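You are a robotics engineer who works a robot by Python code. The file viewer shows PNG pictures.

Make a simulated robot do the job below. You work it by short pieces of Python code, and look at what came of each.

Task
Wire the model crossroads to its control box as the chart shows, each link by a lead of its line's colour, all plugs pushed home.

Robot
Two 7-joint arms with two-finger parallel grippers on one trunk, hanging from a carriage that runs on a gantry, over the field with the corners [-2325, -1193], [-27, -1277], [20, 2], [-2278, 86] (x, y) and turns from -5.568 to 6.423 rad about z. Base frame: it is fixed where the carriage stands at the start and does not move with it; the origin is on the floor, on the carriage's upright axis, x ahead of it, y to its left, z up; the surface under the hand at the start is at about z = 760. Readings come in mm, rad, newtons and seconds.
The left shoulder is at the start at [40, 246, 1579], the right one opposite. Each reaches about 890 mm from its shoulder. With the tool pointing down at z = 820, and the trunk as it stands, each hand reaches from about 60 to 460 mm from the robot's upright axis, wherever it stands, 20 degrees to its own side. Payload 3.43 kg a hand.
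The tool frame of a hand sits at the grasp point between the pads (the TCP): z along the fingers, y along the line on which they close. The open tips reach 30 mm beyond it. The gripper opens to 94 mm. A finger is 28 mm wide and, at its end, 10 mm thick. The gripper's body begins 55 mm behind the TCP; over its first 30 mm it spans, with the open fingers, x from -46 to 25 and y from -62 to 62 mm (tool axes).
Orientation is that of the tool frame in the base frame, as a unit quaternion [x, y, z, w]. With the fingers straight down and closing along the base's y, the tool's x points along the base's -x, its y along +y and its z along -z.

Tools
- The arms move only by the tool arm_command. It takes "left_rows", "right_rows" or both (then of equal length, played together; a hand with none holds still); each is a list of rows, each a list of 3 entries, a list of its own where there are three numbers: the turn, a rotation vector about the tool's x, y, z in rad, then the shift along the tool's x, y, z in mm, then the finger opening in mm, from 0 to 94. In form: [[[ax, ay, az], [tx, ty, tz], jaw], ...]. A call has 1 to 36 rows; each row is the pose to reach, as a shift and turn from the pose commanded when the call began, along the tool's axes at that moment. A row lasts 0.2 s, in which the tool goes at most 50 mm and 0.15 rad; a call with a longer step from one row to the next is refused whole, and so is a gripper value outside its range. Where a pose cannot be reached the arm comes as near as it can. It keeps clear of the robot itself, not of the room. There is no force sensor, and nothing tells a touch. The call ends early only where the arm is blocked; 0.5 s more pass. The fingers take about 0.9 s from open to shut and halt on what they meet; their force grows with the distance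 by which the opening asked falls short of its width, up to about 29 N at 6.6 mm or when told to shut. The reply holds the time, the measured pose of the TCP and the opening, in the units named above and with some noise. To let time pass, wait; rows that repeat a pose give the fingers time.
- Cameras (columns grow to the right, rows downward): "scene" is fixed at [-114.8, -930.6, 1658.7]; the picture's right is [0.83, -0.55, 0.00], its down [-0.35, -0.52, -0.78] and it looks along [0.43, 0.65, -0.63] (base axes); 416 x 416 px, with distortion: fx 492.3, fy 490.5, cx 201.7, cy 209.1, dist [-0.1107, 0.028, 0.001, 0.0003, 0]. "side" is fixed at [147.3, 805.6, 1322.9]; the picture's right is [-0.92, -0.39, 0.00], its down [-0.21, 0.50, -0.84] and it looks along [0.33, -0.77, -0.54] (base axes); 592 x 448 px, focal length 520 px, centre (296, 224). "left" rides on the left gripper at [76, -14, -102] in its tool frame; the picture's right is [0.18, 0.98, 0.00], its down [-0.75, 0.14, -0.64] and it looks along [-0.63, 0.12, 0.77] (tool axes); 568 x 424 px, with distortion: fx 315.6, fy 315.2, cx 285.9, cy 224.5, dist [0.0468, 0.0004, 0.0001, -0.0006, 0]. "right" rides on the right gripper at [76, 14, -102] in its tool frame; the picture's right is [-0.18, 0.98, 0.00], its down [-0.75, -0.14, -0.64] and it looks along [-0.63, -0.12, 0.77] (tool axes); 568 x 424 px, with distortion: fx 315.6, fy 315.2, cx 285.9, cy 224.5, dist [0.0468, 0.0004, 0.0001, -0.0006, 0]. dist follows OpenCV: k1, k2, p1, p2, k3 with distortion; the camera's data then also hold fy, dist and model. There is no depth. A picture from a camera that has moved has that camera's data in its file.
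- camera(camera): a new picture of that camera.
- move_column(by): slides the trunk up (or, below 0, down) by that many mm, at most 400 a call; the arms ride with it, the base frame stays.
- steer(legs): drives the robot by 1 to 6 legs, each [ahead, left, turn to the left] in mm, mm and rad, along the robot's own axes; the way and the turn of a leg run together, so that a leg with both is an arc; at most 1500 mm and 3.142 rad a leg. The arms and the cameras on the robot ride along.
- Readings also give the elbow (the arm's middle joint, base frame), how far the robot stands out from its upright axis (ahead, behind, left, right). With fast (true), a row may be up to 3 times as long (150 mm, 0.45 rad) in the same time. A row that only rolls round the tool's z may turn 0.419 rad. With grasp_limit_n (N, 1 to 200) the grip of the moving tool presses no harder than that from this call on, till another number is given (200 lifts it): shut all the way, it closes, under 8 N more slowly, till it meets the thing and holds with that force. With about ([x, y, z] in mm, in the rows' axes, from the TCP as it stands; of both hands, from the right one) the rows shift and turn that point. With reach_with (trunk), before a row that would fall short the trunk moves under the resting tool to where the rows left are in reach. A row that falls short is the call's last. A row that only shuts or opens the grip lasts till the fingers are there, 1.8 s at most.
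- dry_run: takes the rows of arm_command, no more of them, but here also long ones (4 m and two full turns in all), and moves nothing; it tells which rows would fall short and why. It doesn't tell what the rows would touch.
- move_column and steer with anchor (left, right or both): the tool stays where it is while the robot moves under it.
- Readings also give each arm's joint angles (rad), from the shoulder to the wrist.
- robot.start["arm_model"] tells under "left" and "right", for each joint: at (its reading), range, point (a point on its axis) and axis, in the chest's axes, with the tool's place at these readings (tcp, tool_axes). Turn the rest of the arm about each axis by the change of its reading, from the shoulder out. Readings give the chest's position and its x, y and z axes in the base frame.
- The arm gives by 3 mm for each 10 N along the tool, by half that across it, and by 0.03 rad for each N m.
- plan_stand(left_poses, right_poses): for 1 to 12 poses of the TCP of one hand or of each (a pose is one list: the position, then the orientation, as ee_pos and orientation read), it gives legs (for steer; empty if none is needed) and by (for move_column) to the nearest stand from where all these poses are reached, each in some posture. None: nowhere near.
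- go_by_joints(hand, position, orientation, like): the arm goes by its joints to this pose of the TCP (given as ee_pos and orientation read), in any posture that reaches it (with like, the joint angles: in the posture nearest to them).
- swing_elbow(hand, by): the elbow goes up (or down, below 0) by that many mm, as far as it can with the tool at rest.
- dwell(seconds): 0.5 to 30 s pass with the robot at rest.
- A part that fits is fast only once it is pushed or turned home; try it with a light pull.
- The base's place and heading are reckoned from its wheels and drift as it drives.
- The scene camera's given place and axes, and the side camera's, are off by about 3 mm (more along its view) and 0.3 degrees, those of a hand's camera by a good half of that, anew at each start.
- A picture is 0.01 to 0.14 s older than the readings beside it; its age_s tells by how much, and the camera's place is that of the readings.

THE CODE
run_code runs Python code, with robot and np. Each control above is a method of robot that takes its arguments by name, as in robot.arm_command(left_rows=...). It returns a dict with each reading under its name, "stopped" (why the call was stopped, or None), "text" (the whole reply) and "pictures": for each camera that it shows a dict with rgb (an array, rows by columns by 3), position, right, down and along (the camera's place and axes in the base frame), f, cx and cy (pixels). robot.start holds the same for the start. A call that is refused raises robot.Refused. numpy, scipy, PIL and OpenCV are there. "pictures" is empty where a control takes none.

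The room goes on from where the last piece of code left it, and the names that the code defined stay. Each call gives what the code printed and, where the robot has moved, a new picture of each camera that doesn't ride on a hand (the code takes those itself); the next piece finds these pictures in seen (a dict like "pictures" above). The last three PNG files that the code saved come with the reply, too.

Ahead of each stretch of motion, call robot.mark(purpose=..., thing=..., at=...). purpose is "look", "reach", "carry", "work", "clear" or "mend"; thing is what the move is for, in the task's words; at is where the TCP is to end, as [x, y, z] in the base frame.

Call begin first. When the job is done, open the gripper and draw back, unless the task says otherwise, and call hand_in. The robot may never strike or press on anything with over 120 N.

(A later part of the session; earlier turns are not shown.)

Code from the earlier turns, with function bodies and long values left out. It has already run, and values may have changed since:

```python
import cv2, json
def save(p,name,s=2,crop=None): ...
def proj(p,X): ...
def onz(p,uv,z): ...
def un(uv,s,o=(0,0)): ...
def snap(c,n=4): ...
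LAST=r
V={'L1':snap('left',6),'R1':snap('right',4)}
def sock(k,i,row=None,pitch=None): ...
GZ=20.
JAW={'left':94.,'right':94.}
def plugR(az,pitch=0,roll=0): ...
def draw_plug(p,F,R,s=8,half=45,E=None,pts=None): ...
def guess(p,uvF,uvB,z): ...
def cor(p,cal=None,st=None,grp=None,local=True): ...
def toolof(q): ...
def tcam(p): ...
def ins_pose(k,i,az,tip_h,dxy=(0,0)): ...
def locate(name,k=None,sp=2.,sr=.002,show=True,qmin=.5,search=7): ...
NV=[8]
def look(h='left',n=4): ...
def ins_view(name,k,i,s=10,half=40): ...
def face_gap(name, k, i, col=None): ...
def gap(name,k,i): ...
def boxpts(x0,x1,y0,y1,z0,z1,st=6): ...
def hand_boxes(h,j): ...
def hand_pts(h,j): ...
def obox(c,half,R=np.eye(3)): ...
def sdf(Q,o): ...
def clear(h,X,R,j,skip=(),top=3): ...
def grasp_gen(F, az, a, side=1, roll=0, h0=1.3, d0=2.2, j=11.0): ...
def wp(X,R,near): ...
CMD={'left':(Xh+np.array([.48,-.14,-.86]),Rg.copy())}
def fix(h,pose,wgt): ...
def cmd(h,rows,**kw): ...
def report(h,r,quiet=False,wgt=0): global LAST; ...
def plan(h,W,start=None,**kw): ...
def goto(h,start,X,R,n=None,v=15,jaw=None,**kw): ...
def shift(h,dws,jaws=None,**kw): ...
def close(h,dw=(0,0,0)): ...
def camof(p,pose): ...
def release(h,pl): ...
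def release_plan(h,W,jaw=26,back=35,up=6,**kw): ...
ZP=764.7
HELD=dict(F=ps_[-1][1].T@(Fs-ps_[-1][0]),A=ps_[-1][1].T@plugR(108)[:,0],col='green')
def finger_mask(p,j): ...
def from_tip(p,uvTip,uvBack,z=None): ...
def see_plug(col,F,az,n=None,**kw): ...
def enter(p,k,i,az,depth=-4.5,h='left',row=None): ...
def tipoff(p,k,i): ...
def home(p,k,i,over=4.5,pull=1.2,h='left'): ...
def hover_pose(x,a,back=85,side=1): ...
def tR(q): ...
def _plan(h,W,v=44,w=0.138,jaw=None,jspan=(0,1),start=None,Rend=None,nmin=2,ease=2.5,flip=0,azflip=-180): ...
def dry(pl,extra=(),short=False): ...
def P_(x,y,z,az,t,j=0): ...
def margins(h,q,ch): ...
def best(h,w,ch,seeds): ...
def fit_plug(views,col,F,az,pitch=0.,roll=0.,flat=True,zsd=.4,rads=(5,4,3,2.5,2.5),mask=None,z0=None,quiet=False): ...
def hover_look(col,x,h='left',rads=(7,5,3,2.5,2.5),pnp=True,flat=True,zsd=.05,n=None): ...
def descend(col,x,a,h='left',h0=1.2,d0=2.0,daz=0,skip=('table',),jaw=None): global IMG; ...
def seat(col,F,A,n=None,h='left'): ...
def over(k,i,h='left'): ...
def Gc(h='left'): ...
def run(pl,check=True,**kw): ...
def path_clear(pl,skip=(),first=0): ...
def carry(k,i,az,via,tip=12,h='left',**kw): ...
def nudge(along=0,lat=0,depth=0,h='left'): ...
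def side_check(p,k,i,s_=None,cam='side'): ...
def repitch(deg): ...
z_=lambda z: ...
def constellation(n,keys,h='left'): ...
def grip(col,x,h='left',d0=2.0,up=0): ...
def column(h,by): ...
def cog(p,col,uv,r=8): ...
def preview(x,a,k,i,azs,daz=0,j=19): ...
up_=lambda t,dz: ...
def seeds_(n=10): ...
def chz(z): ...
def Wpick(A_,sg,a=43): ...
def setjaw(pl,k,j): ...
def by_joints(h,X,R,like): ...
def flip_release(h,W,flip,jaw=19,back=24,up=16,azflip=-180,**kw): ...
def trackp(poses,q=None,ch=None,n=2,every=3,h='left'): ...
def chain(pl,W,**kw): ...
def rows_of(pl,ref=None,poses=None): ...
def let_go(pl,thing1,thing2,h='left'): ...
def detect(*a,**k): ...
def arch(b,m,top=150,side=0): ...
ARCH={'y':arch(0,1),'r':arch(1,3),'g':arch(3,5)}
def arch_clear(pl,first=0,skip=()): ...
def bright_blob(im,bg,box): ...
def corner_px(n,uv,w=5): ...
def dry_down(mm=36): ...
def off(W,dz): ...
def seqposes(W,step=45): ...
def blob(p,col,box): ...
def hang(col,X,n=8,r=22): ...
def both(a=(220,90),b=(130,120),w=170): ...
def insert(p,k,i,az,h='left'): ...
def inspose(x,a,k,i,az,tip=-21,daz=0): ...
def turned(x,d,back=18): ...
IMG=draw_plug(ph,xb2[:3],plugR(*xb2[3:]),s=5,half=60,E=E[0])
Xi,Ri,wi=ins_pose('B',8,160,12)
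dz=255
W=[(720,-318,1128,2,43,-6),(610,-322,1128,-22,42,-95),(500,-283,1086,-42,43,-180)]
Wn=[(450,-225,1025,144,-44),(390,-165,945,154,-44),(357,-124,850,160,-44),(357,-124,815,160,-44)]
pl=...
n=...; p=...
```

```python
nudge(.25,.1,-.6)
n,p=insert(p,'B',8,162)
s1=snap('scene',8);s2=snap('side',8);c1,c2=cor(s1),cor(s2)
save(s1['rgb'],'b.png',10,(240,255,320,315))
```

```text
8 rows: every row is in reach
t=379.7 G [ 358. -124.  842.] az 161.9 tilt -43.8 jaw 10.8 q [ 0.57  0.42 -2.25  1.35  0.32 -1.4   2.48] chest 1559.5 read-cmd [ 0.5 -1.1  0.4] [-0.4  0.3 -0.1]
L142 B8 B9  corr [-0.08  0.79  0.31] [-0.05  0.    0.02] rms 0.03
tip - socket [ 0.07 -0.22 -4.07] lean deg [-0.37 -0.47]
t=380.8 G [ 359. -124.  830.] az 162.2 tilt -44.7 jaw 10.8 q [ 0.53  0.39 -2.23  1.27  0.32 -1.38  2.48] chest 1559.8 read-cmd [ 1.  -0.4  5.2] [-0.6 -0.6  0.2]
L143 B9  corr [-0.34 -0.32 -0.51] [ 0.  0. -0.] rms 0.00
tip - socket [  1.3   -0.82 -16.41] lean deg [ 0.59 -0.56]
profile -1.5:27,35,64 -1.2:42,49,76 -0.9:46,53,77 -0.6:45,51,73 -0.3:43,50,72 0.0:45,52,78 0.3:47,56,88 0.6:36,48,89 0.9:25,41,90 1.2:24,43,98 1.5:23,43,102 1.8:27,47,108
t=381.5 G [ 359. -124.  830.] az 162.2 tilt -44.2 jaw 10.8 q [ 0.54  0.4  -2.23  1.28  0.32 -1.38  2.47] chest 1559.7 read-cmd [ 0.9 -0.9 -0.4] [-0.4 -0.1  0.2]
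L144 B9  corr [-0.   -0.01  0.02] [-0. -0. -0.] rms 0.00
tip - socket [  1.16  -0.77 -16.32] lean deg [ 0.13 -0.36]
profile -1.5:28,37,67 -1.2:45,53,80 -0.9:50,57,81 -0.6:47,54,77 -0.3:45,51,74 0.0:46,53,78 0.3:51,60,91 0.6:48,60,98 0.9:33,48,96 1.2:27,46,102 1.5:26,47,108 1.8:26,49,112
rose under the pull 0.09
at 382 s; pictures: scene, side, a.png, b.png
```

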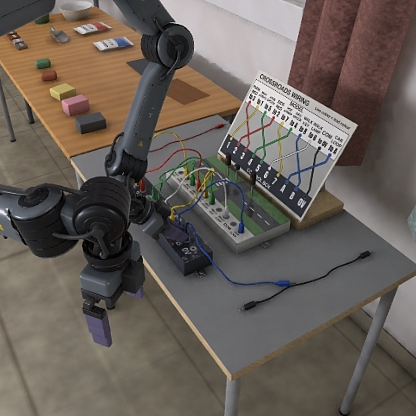

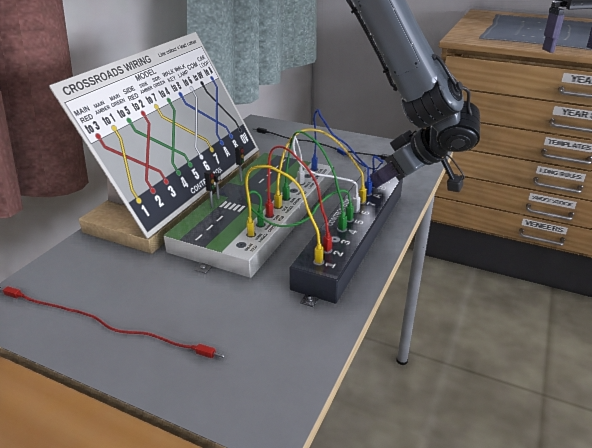

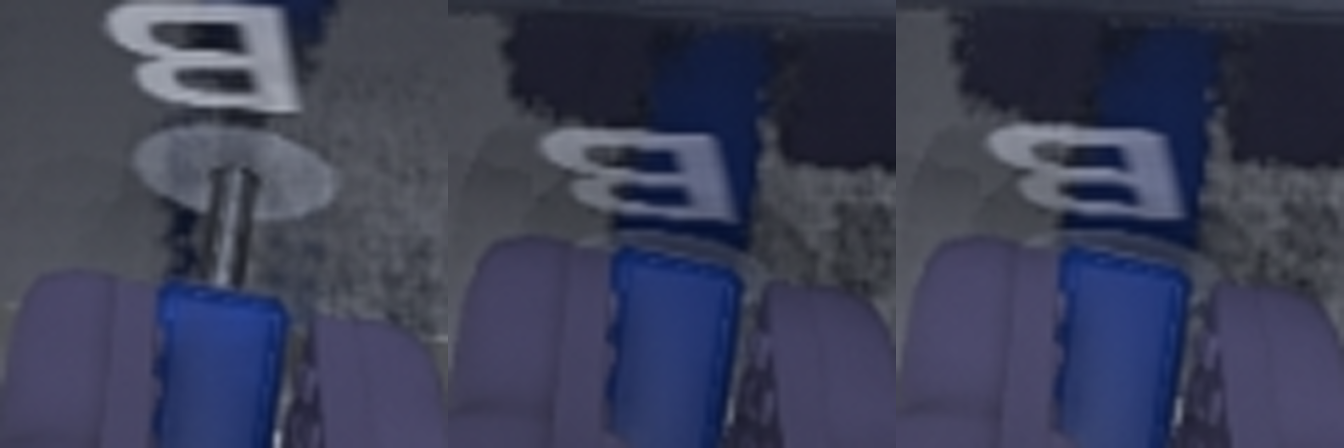

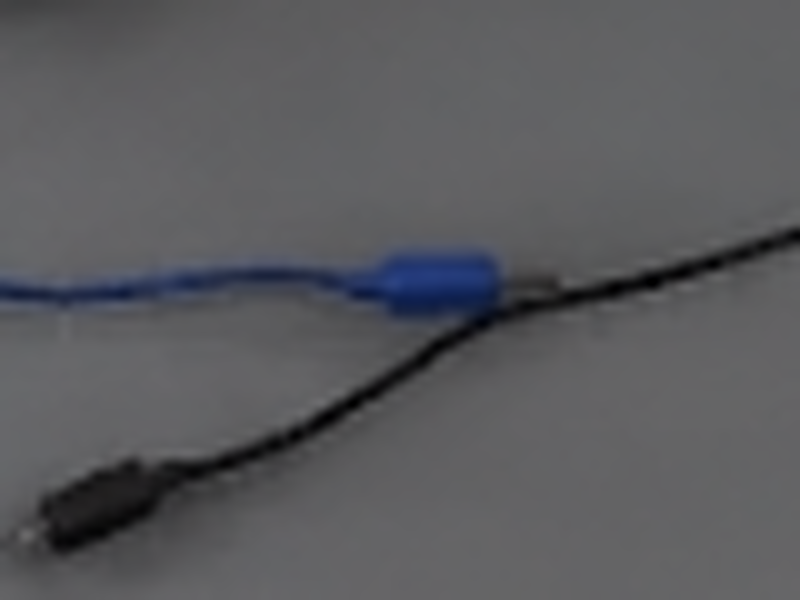

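```python
F,az=guess(c1,un((500,283),10,(240,255)),un((388,283),10,(240,255)),ZP);print(F,az)
n=look(n=8);ph=locate(n,k='B')
x2,E=fit_plug([c1,c2],'blue',F,az,zsd=2,flat=False,rads=(2.5,2,1.5,1.5))
save(np.hstack([draw_plug(c,x2[:3],plugR(*x2[3:]),s=12,half=20,E=e) for c,e in zip((c1,c2),E)]+[draw_plug(ph,x2[:3],plugR(*x2[3:]),s=12,half=20)]),'a.png',1)
K=onz(c1,[un(u,10,(240,255)) for u in [(200,473),(300,432),(380,382),(440,343),(490,316),(560,299),(650,281)]],761.)
print((K-x2[:3])@plugR(x2[3]))
```

```text
[ 523.38 -360.38  764.7 ] -33.88232940284236
L145 B9  corr [ 0.   -0.01  0.02] [-0. -0. -0.] rms 0.00
blue F [ 522.17 -361.1   765.23] az/pitch/roll [-35.22  -0.5    0.33] bias -0.19 rms 0.20 [16, 12]
[[-76.66 -58.42  -4.23]
 [-51.9  -45.    -4.23]
 [-31.28 -28.57  -4.23]
 [-15.46 -15.55  -4.23]
 [ -2.26  -6.36  -4.23]
 [ 15.68  -0.3   -4.23]
 [ 38.81   6.23  -4.23]]
at 382 s; pictures: a.png
```

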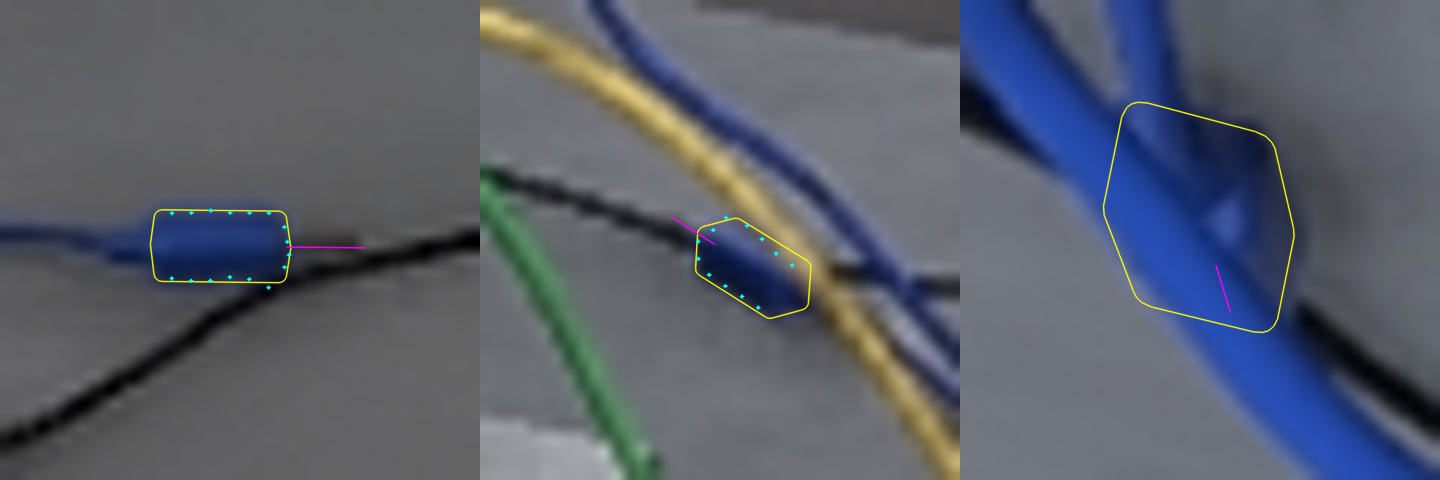

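```python
x2=np.r_[522.6,-360.8,ZP,-35,0,0];zc0=LAST['chest position'][2]
Xh,Rh=hover_pose(x2,46,back=55);wh=wp(Xh,Rh,-35);Xg,Rg=grasp_gen(x2[:3],x2[3],52,d0=4,h0=1.7);print(np.round(wh),clear('left',Xg,Rg,18,skip=('table',)))
out=preview(x2,52,'M',6,(-8,-3,2,6))
W2=[wp(Xg,Rg,-35),(508,-345,830,-34,45),(535,-295,925,-28,25),(556,-190,1040,-16,3),(556,-85,1052,-4,-12),(556,-62,975,0,-28),(550,-62,910,0,-37),wp(*out[2][:2],2)]
for D in (150,180):
    W=[(322,-122,905,-20,43,175),(365,-190,975,-26,42,125),(420,-270,1010,-32,44,55),(wh[0],wh[1],wh[2]+D,*wh[3:])]
    pl=flip_release('left',W,-1,Rend=Rh);setjaw(pl,10,18);dry(pl)
    p2=chain(pl,off(W2,D));print(D,trackp(p2['poses'],n=1,every=0));dry(p2)
path_clear(pl,skip=('B8','box'));arch_clear(pl)
```

```text
[ 475. -327.  828.  -35.   46.] [(35.1, 'box'), (53.7, 'model'), (61.5, 'B8c')]
 insert az -8 [(9.7, 'M7c'), (10.4, 'M7'), (11.0, 'M5')]
 insert az -3 [(11.1, 'M7'), (11.2, 'M5'), (11.7, 'M7c')]
 insert az 2 [(10.3, 'M5c'), (11.1, 'M5'), (11.3, 'M7')]
 insert az 6 [(8.8, 'M5c'), (10.5, 'M5'), (11.1, 'M7')]
29 rows: every row is in reach
150 (np.float64(0.07792347027753022), array([ 1.  ,  0.93, -2.  ,  1.03, -0.9 ,  0.72, -0.45]))
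50 rows: every row is in reach
29 rows: every row is in reach
180 (np.float64(0.018695394797597853), array([ 1.06,  1.01, -1.98,  1.15, -0.95,  0.68, -0.43]))
50 rows: every row is in reach
clearance [(7.4, 'B7', 0), (11.2, 'B7c', 0), (38.1, 'B6', 0), (67.2, 'B6c', 2)]
arches {'y': (224, 0), 'r': (184, 0), 'g': (119, 0), 'w': (62, 0), 'y2': (45, 0), 'b': (14, 0)}
at 382 s; pictures: scene, side
```

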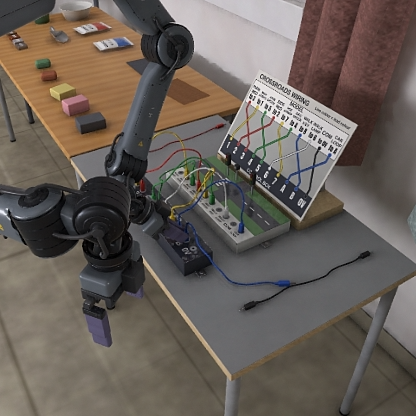

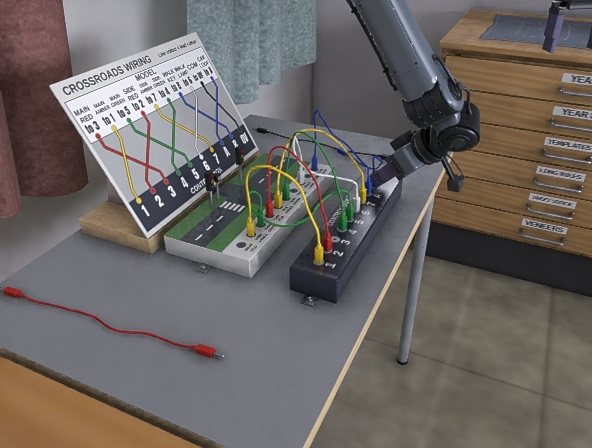

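```python
s1=snap('scene');s2=snap('side')
save(s1,'a.png',2);save(s2,'b.png',2)
for i,(X,R,j) in enumerate(pl['poses']):
    if i%3==0 or i==len(pl['poses'])-1: print(i,(X+GZ*R[:,2]).round(),R[:,2].round(2),j)
print(pl['az'],x2,LAST['chest position'])
```

```text
0 [ 354. -121.  838.] [ 0.66 -0.22 -0.72] 19.0
3 [ 323. -127.  919.] [ 0.63 -0.24 -0.73] 19.0
6 [ 341. -155.  954.] [ 0.62 -0.27 -0.74] 19.0
9 [ 362. -186.  973.] [ 0.6  -0.29 -0.74] 19.0
12 [ 379. -212.  988.] [ 0.59 -0.31 -0.74] 18
15 [ 395. -237. 1002.] [ 0.59 -0.34 -0.73] 18
18 [ 412. -260. 1009.] [ 0.59 -0.36 -0.72] 18
21 [ 432. -284. 1010.] [ 0.59 -0.38 -0.71] 18
24 [ 453. -307. 1009.] [ 0.59 -0.4  -0.7 ] 18
27 [ 473. -326. 1008.] [ 0.59 -0.41 -0.7 ] 18
28 [ 475. -327. 1008.] [ 0.59 -0.41 -0.69] 18
-35.0 [ 522.6 -360.8  764.7  -35.     0.     0. ] [11.2, -40.1, 1559.7]
at 382 s; pictures: a.png, b.png
```

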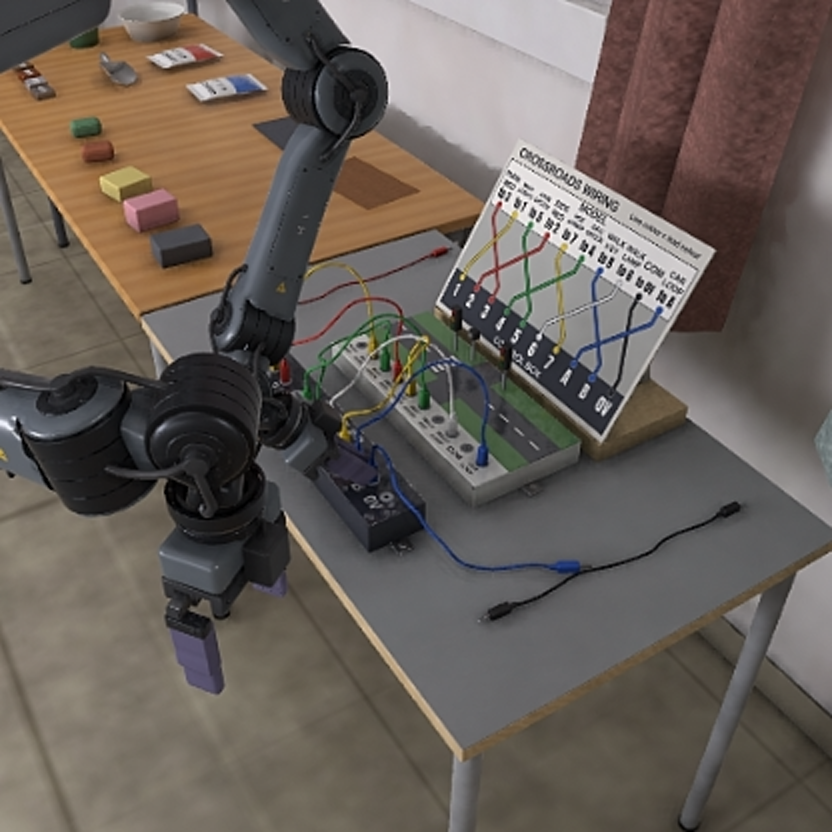

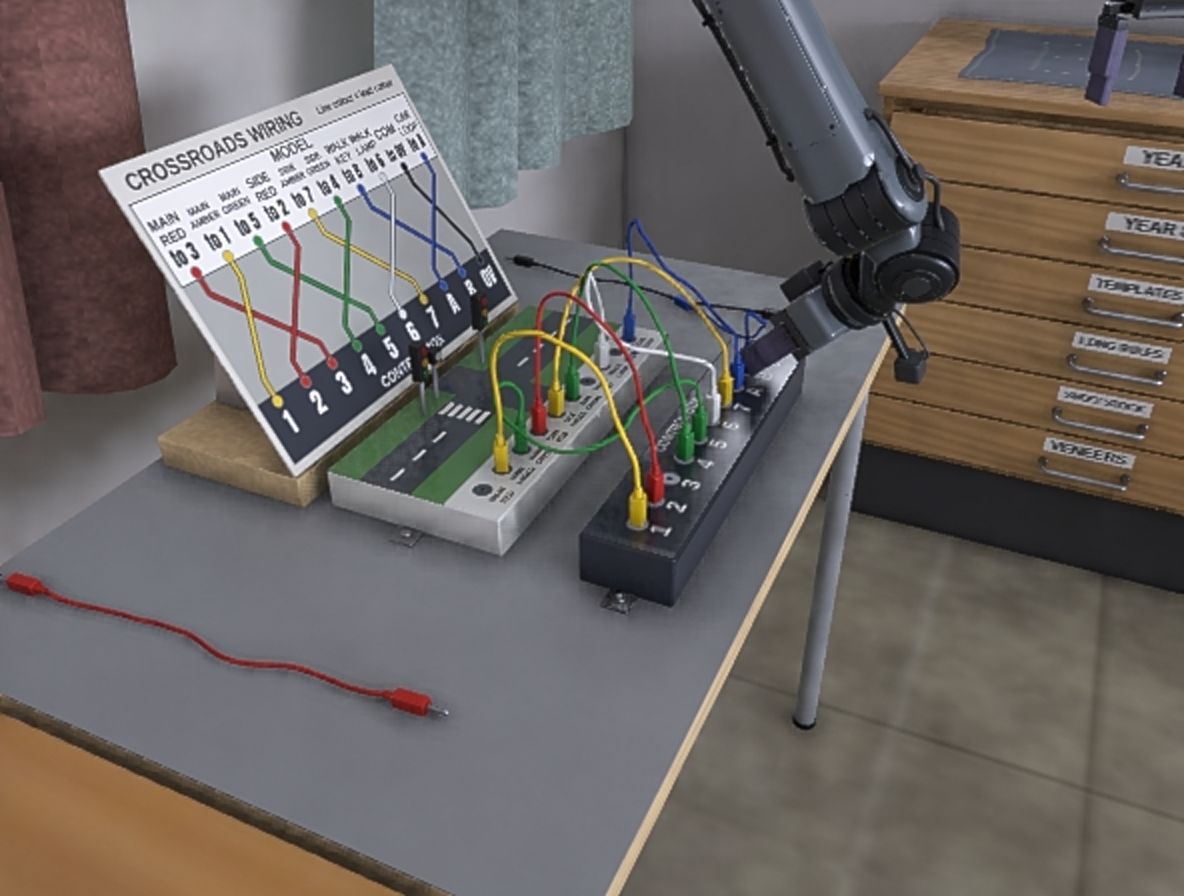

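```python
path_clear(pl,first=2,skip=('B8',));arch_clear(pl,first=1)
let_go(pl,'blue plug in socket B','other blue lead, second plug')
robot.mark(purpose='reach',thing='other blue lead, second plug',at=[float(a) for a in CMD['left'][0]-[0,0,D]])
column('left',-D)
n,x=hover_look('blue',x2)
```

```text
clearance [(51.1, 'B7c', 2), (56.5, 'B7', 2), (67.2, 'B6c', 2), (123.5, 'box', 6)]
arches {'y': (226, 1), 'r': (186, 1), 'g': (126, 1), 'w': (74, 1), 'y2': (49, 1), 'b': (16, 1)}
29 rows: every row is in reach
t=388.6 G [ 476. -328. 1007.] az -34.8 tilt 45.9 jaw 18.0 q [ 1.3   0.39 -2.37  1.62 -0.66 -1.09 -0.02] chest 1558.9 read-cmd [ 1.4 -0.6 -0.1] [-0.   0.1  0.2]
chest moved -177.4
t=391.3 G [ 475. -328.  828.] az -34.8 tilt 45.9 jaw 18.0 q [ 1.29  0.39 -2.37  1.61 -0.65 -1.09 -0.02] chest 1381.5 read-cmd [ 0.4 -1.3  0.2] [-0.1  0.2  0.2]
blue F [ 522.02 -359.89  764.7 ] az/pitch/roll [-34.15  -0.     0.  ] bias 0.35 rms 0.24 [45]
at 391 s; pictures: scene, side, a.png
```

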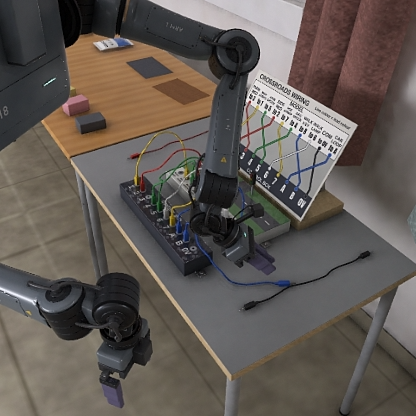

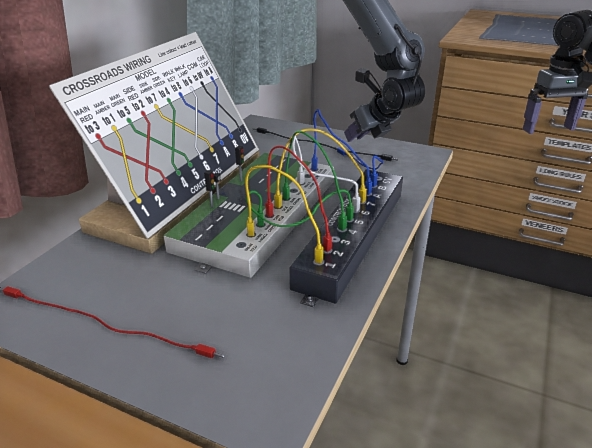

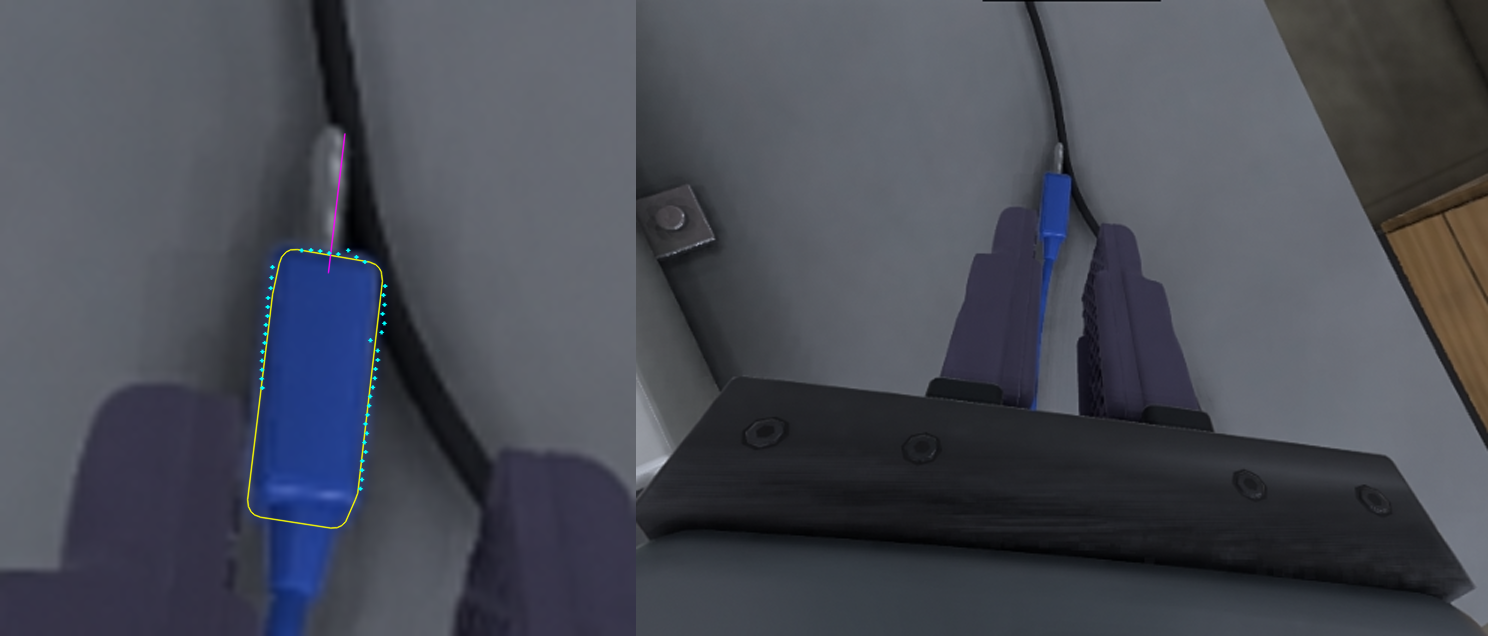

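```python
p=camof(V[n],CMD['left'])
print('cam height',p['position'])
for az0 in (-34,-31,-28):
    xx,E=fit_plug([p],'blue',x[:3].copy(),az0,zsd=.05,rads=(4,3,2.5,2.5,2),mask=finger_mask(V[n],JAW['left']))
xz,E=fit_plug([p],'blue',x[:3].copy(),-31,zsd=3,rads=(4,3,2.5,2.5,2),mask=finger_mask(V[n],JAW['left']))
a=draw_plug(p,xx[:3],plugR(*xx[3:]),s=9,half=50,E=E[0])
c=proj(p,xx[:3]-plugR(xx[3])[:,0]*6)[0];x0,y0=int(c[0]-50),int(c[1]-50);print(x0,y0)
b=cv2.resize(V[n]['rgb'][y0:y0+100,x0:x0+100],None,fx=9,fy=9,interpolation=cv2.INTER_CUBIC)
b=(255*(b/255.)**.6).astype(np.uint8)
save(np.hstack([a,b]),'a.png',1)
```

```text
cam height [ 453.49 -296.71  966.03]
blue F [ 521.98 -359.9   764.7 ] az/pitch/roll [-34.3  -0.    0. ] bias 0.32 rms 0.21 [45]
blue F [ 521.98 -359.9   764.7 ] az/pitch/roll [-34.33  -0.     0.  ] bias 0.32 rms 0.21 [45]
blue F [ 521.98 -359.9   764.7 ] az/pitch/roll [-34.31  -0.     0.  ] bias 0.32 rms 0.21 [45]
blue F [ 521.6  -359.51  765.9 ] az/pitch/roll [-34.28  -0.     0.  ] bias 0.27 rms 0.21 [45]
230 77
at 391 s; pictures: a.png
```

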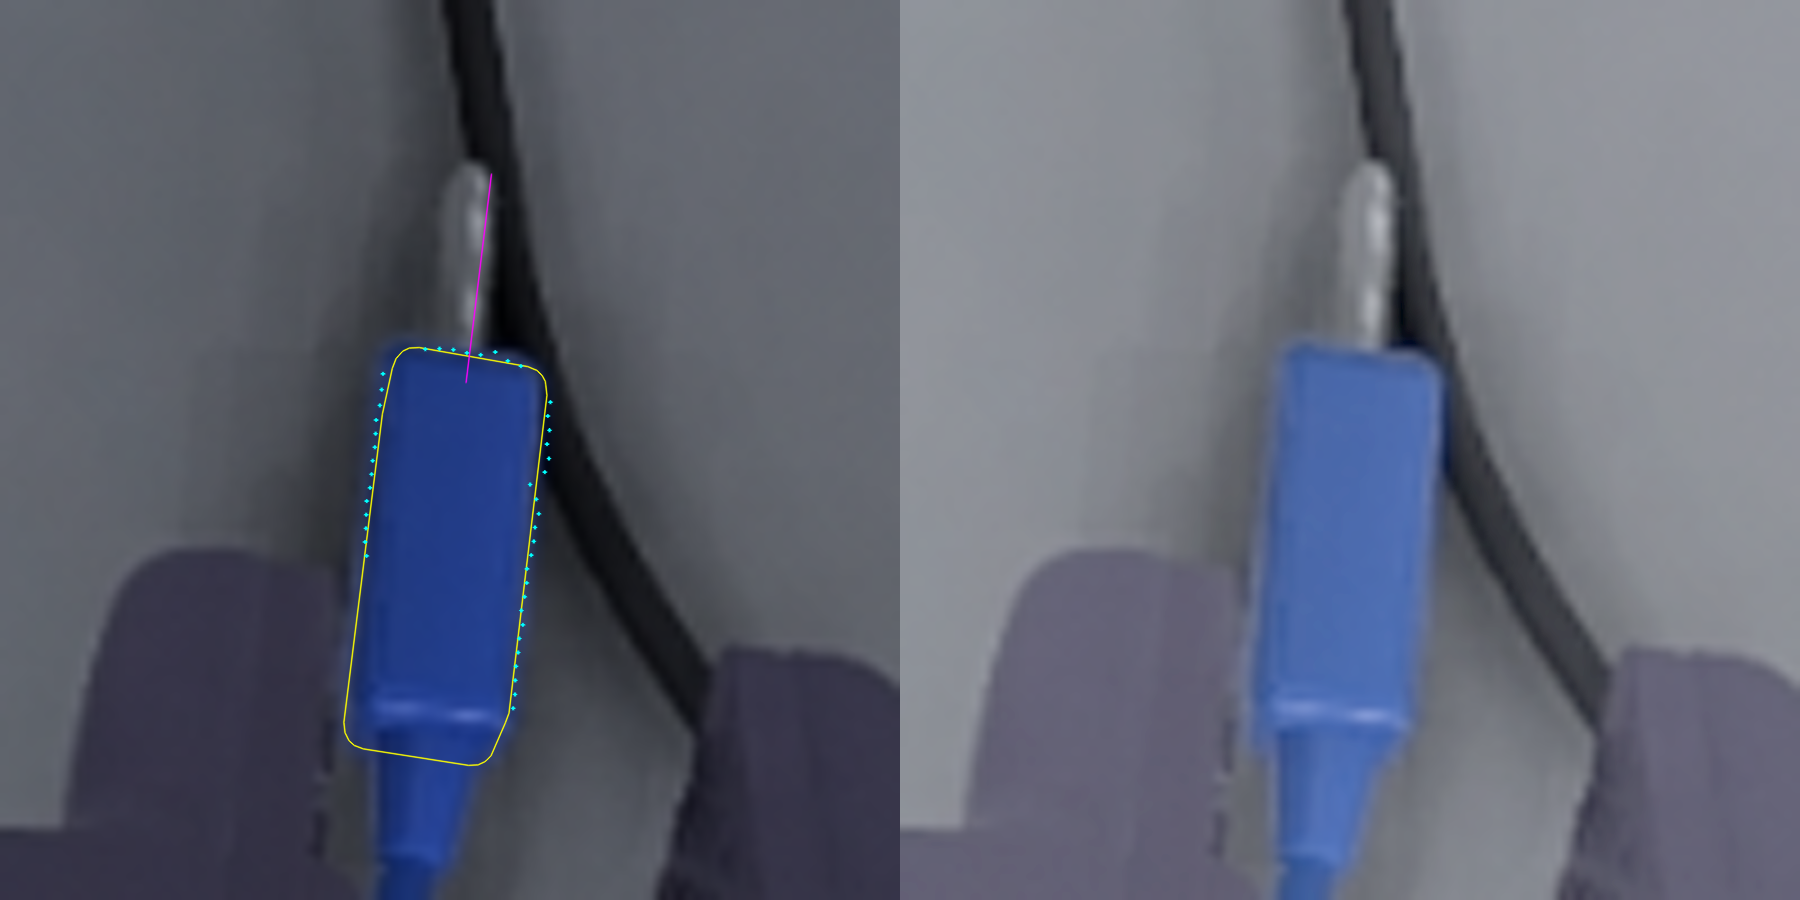

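```python
tip,rear=onz(p,un([(469,163),(410,860)],9,(230,77)),ZP)
az_=np.degrees(np.arctan2(*(tip-rear)[1::-1]));u=plugR(az_)[:,0];print(tip,rear,az_,'F',tip-16.15*u)
Fb=tip-u*((tip-xx[:3])@u);print(Fb)
xb=np.r_[Fb,az_,0,0];Rb=plugR(az_)
cab=onz(p,un([(470,0),(500,150),(527,320),(565,460),(620,575),(700,695)],9,(230,77)),760.75);print(((cab-Fb)@Rb).round(1))
for a_ in (50,52):
  for d0 in (2,4,5):
    Xg,Rg=grasp_gen(xb[:3],xb[3],a_,h0=1.7,d0=d0)
    cs=np.array([[x_,0,30] for x_ in(14,-14)])@Rg.T+Xg;print(a_,d0,((cs-Fb)@Rb).round(1).tolist())
```

```text
[ 536.68 -367.87  764.7 ] [ 491.94 -339.64  764.7 ] -32.24076724697258 F [ 523.02 -359.25  764.7 ]
[ 522.57 -358.97  764.7 ]
[[ 31.5   0.6  -4. ]
 [ 20.2  -2.6  -4. ]
 [  7.3  -5.7  -4. ]
 [ -3.1  -9.4  -4. ]
 [-11.5 -14.3  -4. ]
 [-19.9 -21.1  -4. ]]
50 2 [[-2.0, 0.0, 17.5], [-20.0, 0.0, -4.0]]
50 4 [[-4.0, -0.0, 17.5], [-22.0, 0.0, -4.0]]
50 5 [[-5.0, -0.0, 17.5], [-23.0, 0.0, -4.0]]
52 2 [[-2.0, -0.0, 18.1], [-19.2, -0.0, -4.0]]
52 4 [[-4.0, -0.0, 18.1], [-21.2, -0.0, -4.0]]
52 5 [[-5.0, -0.0, 18.1], [-22.2, -0.0, -4.0]]
at 391 s; pictures: none, as the robot has not moved
```

```python
xg=xb.copy();xg[:3]+=Rb[:,1]*.6;xg[3]=-32.7
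robot.mark(purpose='reach',thing='other blue lead, second plug',at=[float(a) for a in grasp_gen(xg[:3],xg[3],52,h0=2.0,d0=4.5)[0]])
x3=descend('blue',xg,52,h0=2.0,d0=4.5)
n='L%d'%NV[0]
save(np.hstack([IMG,cv2.resize((255*(V[n]['rgb'][40:340,130:430]/255.)**.6).astype(np.uint8),None,fx=2,fy=2,interpolation=cv2.INTER_CUBIC)]),'a.png',1.3)
```

```text
clearance [(36.4, 'box', 4), (55.5, 'model', 4), (66.2, 'B8c', 4)]
5 rows: every row is in reach
t=392.8 G [ 506. -349.  778.] az -32.6 tilt 52.1 jaw 18.0 q [ 1.14  0.32 -2.38  1.33 -0.41 -1.11 -0.2 ] chest 1379.0 read-cmd [ 1.1 -1.7 -0.2] [-0.  -0.1  0.1]
blue F [ 526.41 -360.33  764.7 ] az/pitch/roll [-24.71  -0.    -0.  ] bias -0.69 rms 0.24 [66]
in tool F [ 4.65 -0.37 47.91] A [ 0.61 -0.14  0.78]
at 393 s; pictures: scene, side, a.png
```

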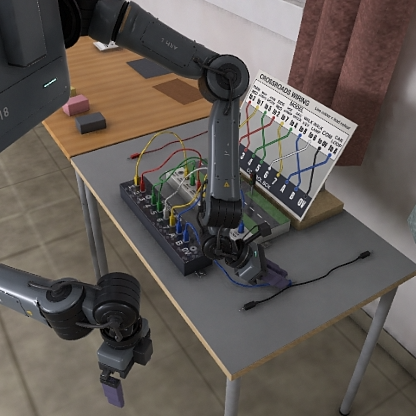

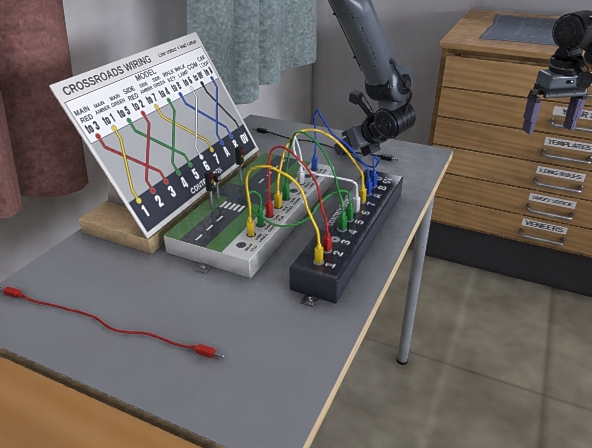

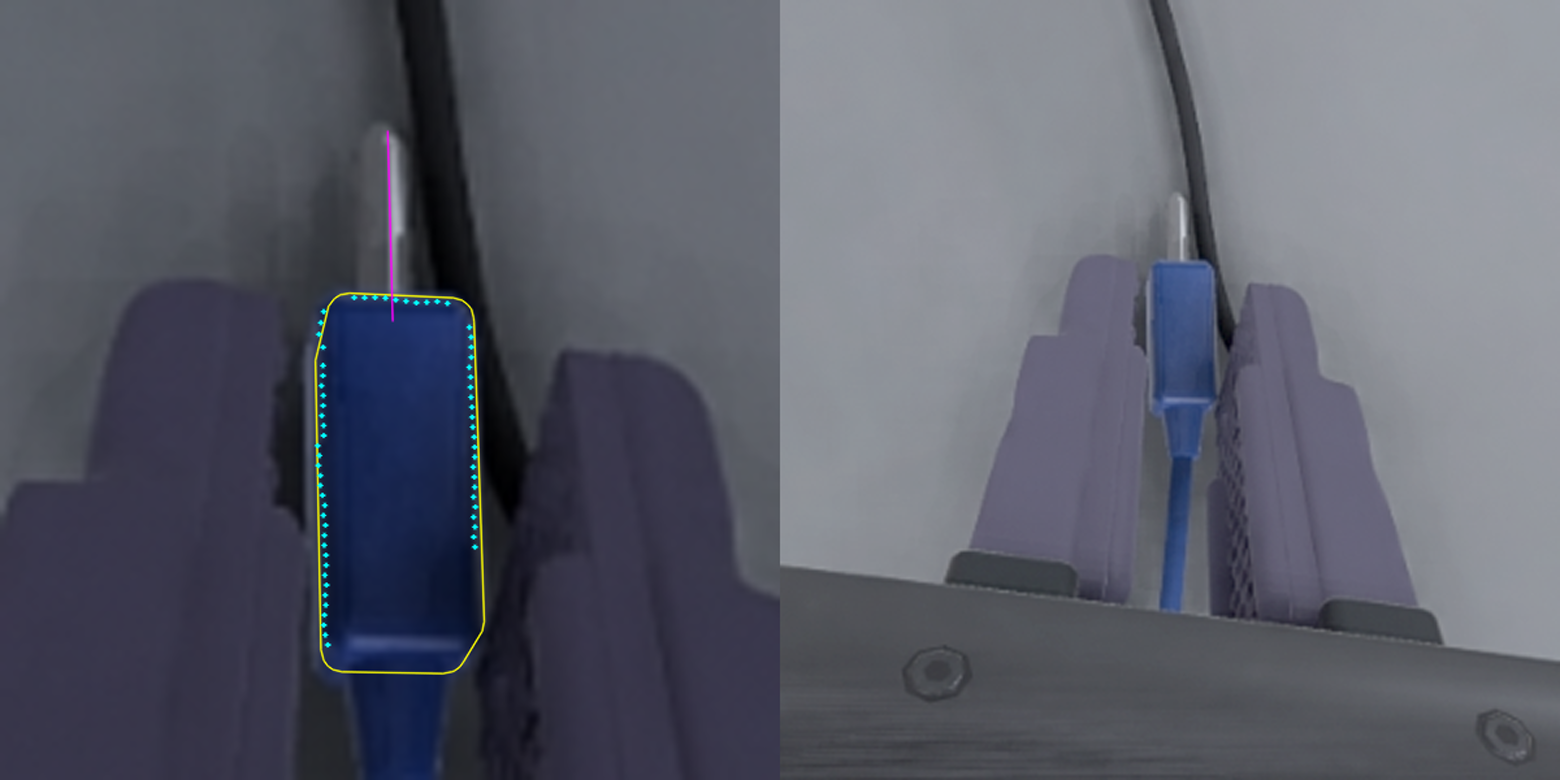

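```python
n=grip('blue',x3,d0=4)
```

```text
t=393.7 G [ 508. -352.  778.] az -32.5 tilt 52.2 jaw 10.9 q [ 1.14  0.32 -2.37  1.32 -0.42 -1.1  -0.21] chest 1379.0 read-cmd [ 0.8 -1.  -0.6] [-0.  -0.2  0.2]
seat [ 1.86 -0.12  0.  ] {'F': array([ 4.06, -0.12, 47.15]), 'A': array([0.62, 0.  , 0.79]), 'col': 'blue'} tip corner behind face 7.4
at 394 s; pictures: scene, side, a.png
```

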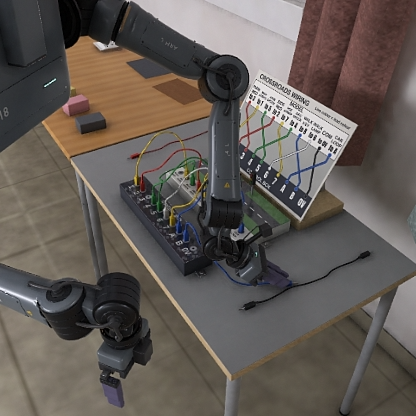

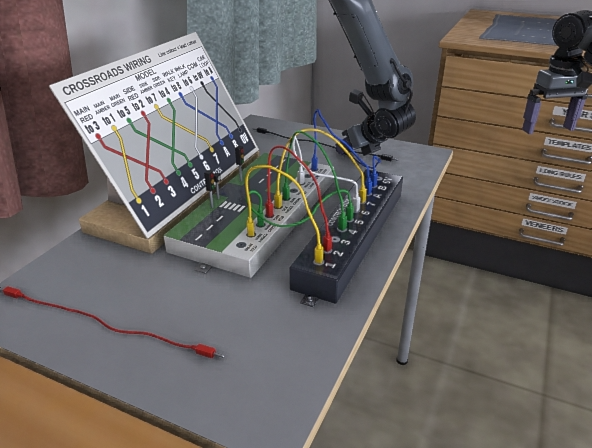

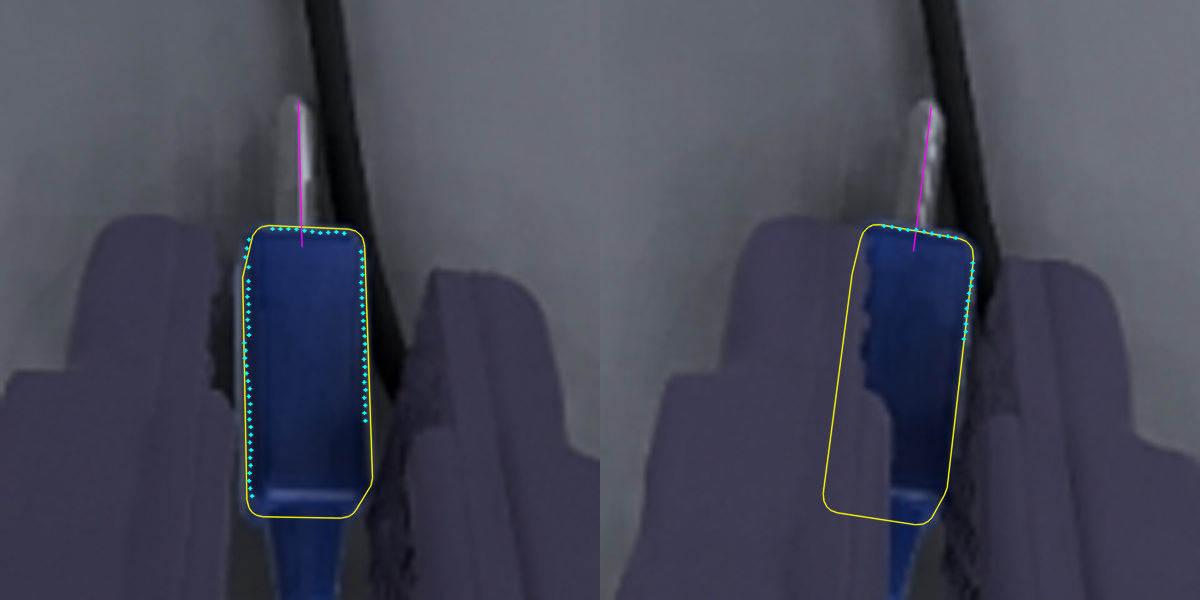

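```python
A=ARCH['b'];print(A[np.linspace(0,len(A)-1,9).astype(int)].round());print(sock('B',8),sock('M',6),sock('M',9))
W=[(508,-347,830,-33,45),(533,-295,925,-28,27),(548,-190,1025,-16,8),(550,-95,1035,-5,-8),(554,-64,975,0,-28),(550,-62,912,0,-37)]
pl=plan('left',W,v=40)
for X,R,j in pl['poses']:
    Fw=X+R@HELD['F'];Aw=R@HELD['A'];e=Fw-38*Aw;b=sock('B',8)+[0,0,38];d=b-e;L=np.linalg.norm(d);ang=np.arccos(-Aw@d/L);ang2=np.arccos(-d[2]/L)
    print((X+GZ*R[:,2]).round(),'tip',(Fw+16*Aw).round(),'chord %.0f'%L,'turn %.0f %.0f'%(np.degrees(ang),np.degrees(ang2)),'need %.0f'%(L+15*(ang-np.sin(ang))+15*(ang2-np.sin(ang2))))
path_clear(pl,first=1);arch_clear(pl);dry(pl)
X,R,w=ins_pose('M',6,0,-16);print(w,clear('left',X,R,19,top=5))
for az in(-4,-2,2,4):
    X,R,w=ins_pose('M',6,az,-16);print(az,clear('left',X,R,19,top=5))
```

```text
[[ 371.  -91.  839.]
 [ 374.  -93.  877.]
 [ 390. -102.  920.]
 [ 409. -112.  942.]
 [ 439. -128.  954.]
 [ 469. -144.  944.]
 [ 490. -155.  922.]
 [ 508. -165.  880.]
 [ 515. -169.  829.]]
[ 369.15 -127.34  809.1 ] [519.1  -61.03 799.  ] [ 514.97 -168.84  799.  ]
[ 507. -351.  786.] tip [ 540. -372.  772.] chord 260 turn 31 107 need 274
[ 507. -349.  808.] tip [ 540. -370.  792.] chord 253 turn 27 102 need 265
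[ 509. -344.  843.] tip [ 541. -365.  823.] chord 244 turn 26 94 need 254
[ 518. -330.  876.] tip [ 548. -348.  852.] chord 236 turn 31 85 need 244
[ 528. -310.  905.] tip [ 556. -325.  878.] chord 230 turn 40 77 need 237
[ 535. -288.  935.] tip [ 561. -301.  905.] chord 228 turn 51 69 need 234
[ 540. -265.  965.] tip [ 564. -276.  933.] chord 231 turn 63 60 need 237
[ 544. -240.  994.] tip [ 566. -249.  959.] chord 237 turn 74 53 need 244
[ 547. -210. 1017.] tip [ 567. -217.  981.] chord 244 turn 85 46 need 253
[ 548. -174. 1028.] tip [ 566. -178.  990.] chord 246 turn 94 42 need 257
[ 549. -136. 1032.] tip [ 563. -138.  993.] chord 248 turn 102 41 need 260
[ 550. -101. 1035.] tip [ 559. -102.  994.] chord 253 turn 109 40 need 268
[ 551.  -83. 1029.] tip [556. -83. 987.] chord 254 turn 114 42 need 271
[ 553.  -71. 1007.] tip [552. -71. 965.] chord 244 turn 117 46 need 263
[554. -64. 976.] tip [548. -64. 934.] chord 229 turn 118 52 need 248
[552. -62. 941.] tip [542. -62. 900.] chord 210 turn 116 59 need 230
[551. -62. 919.] tip [538. -62. 879.] chord 199 turn 114 65 need 219
[550. -62. 912.] tip [537. -62. 872.] chord 196 turn 113 66 need 215
clearance [(32.2, 'table', 1), (55.7, 'chart', 17), (68.3, 'M5c', 17), (69.1, 'M7c', 17)]
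arches {'y': (172, 17), 'r': (104, 17), 'g': (42, 17), 'w': (34, 17), 'y2': (58, 17), 'b': (84, 4)}
18 rows: every row is in reach
(np.float64(532.6112109401233), np.float64(-61.16404289099704), np.float64(823.0425136039233), 0, np.float64(-37.9919504437093)) [(8.0, 'model'), (11.3, 'M7'), (11.6, 'M5'), (13.7, 'M5c'), (14.3, 'M7c')]
-4 [(8.0, 'model'), (11.0, 'M7'), (11.4, 'M5'), (13.6, 'M7c'), (14.5, 'M5c')]
-2 [(8.0, 'model'), (11.1, 'M7'), (11.5, 'M5'), (14.2, 'M7c'), (14.4, 'M5c')]
2 [(8.0, 'model'), (11.2, 'M7'), (11.3, 'M5'), (12.9, 'M5c'), (14.3, 'M7c')]
4 [(8.0, 'model'), (10.9, 'M5'), (11.1, 'M7'), (12.3, 'M5c'), (14.3, 'M7c')]
at 394 s; pictures: scene, side
```

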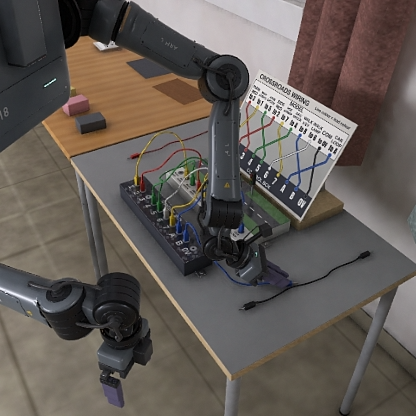

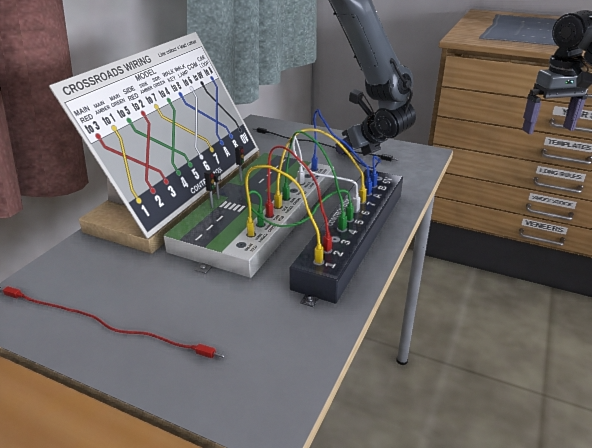

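```python
W=[(508,-347,830,-33,45),(533,-295,928,-28,27),(550,-190,1042,-16,7),(552,-92,1052,-5,-9),(554,-64,980,0,-28),(548,-62,912,0,-38)]
pl=plan('left',W,v=36);path_clear(pl,first=1)
robot.mark(purpose='carry',thing='blue lead to WALK KEY',at=[float(a) for a in ins_pose('M',6,0,12)[0]])
run(pl)
n=look('left');p=locate(n,qmin=.6);print('pnp-cmd',toolof(p)[0]-CMD['left'][0])
save(V[n],'a.png',2);save(both(),'b.png',1)
```

```text
clearance [(29.1, 'table', 1), (55.3, 'chart', 19), (67.2, 'M5c', 19), (67.9, 'M7c', 19)]
20 rows: every row is in reach
t=398.2 G [547. -61. 912.] az -0.3 tilt -37.7 jaw 10.9 q [ 1.39  1.17 -2.1   1.4  -1.13  0.65 -0.43] chest 1380.0 read-cmd [-1.   1.  -0.2] [ 0.2 -0.3 -0.3]
L149 M6 M8 B2 B9  corr [ 0.46 -1.19  0.52] [-0.13  0.09  0.09] rms 0.08
pnp-cmd [-0.52 -0.28  0.28]
at 398 s; pictures: scene, side, a.png, b.png
```

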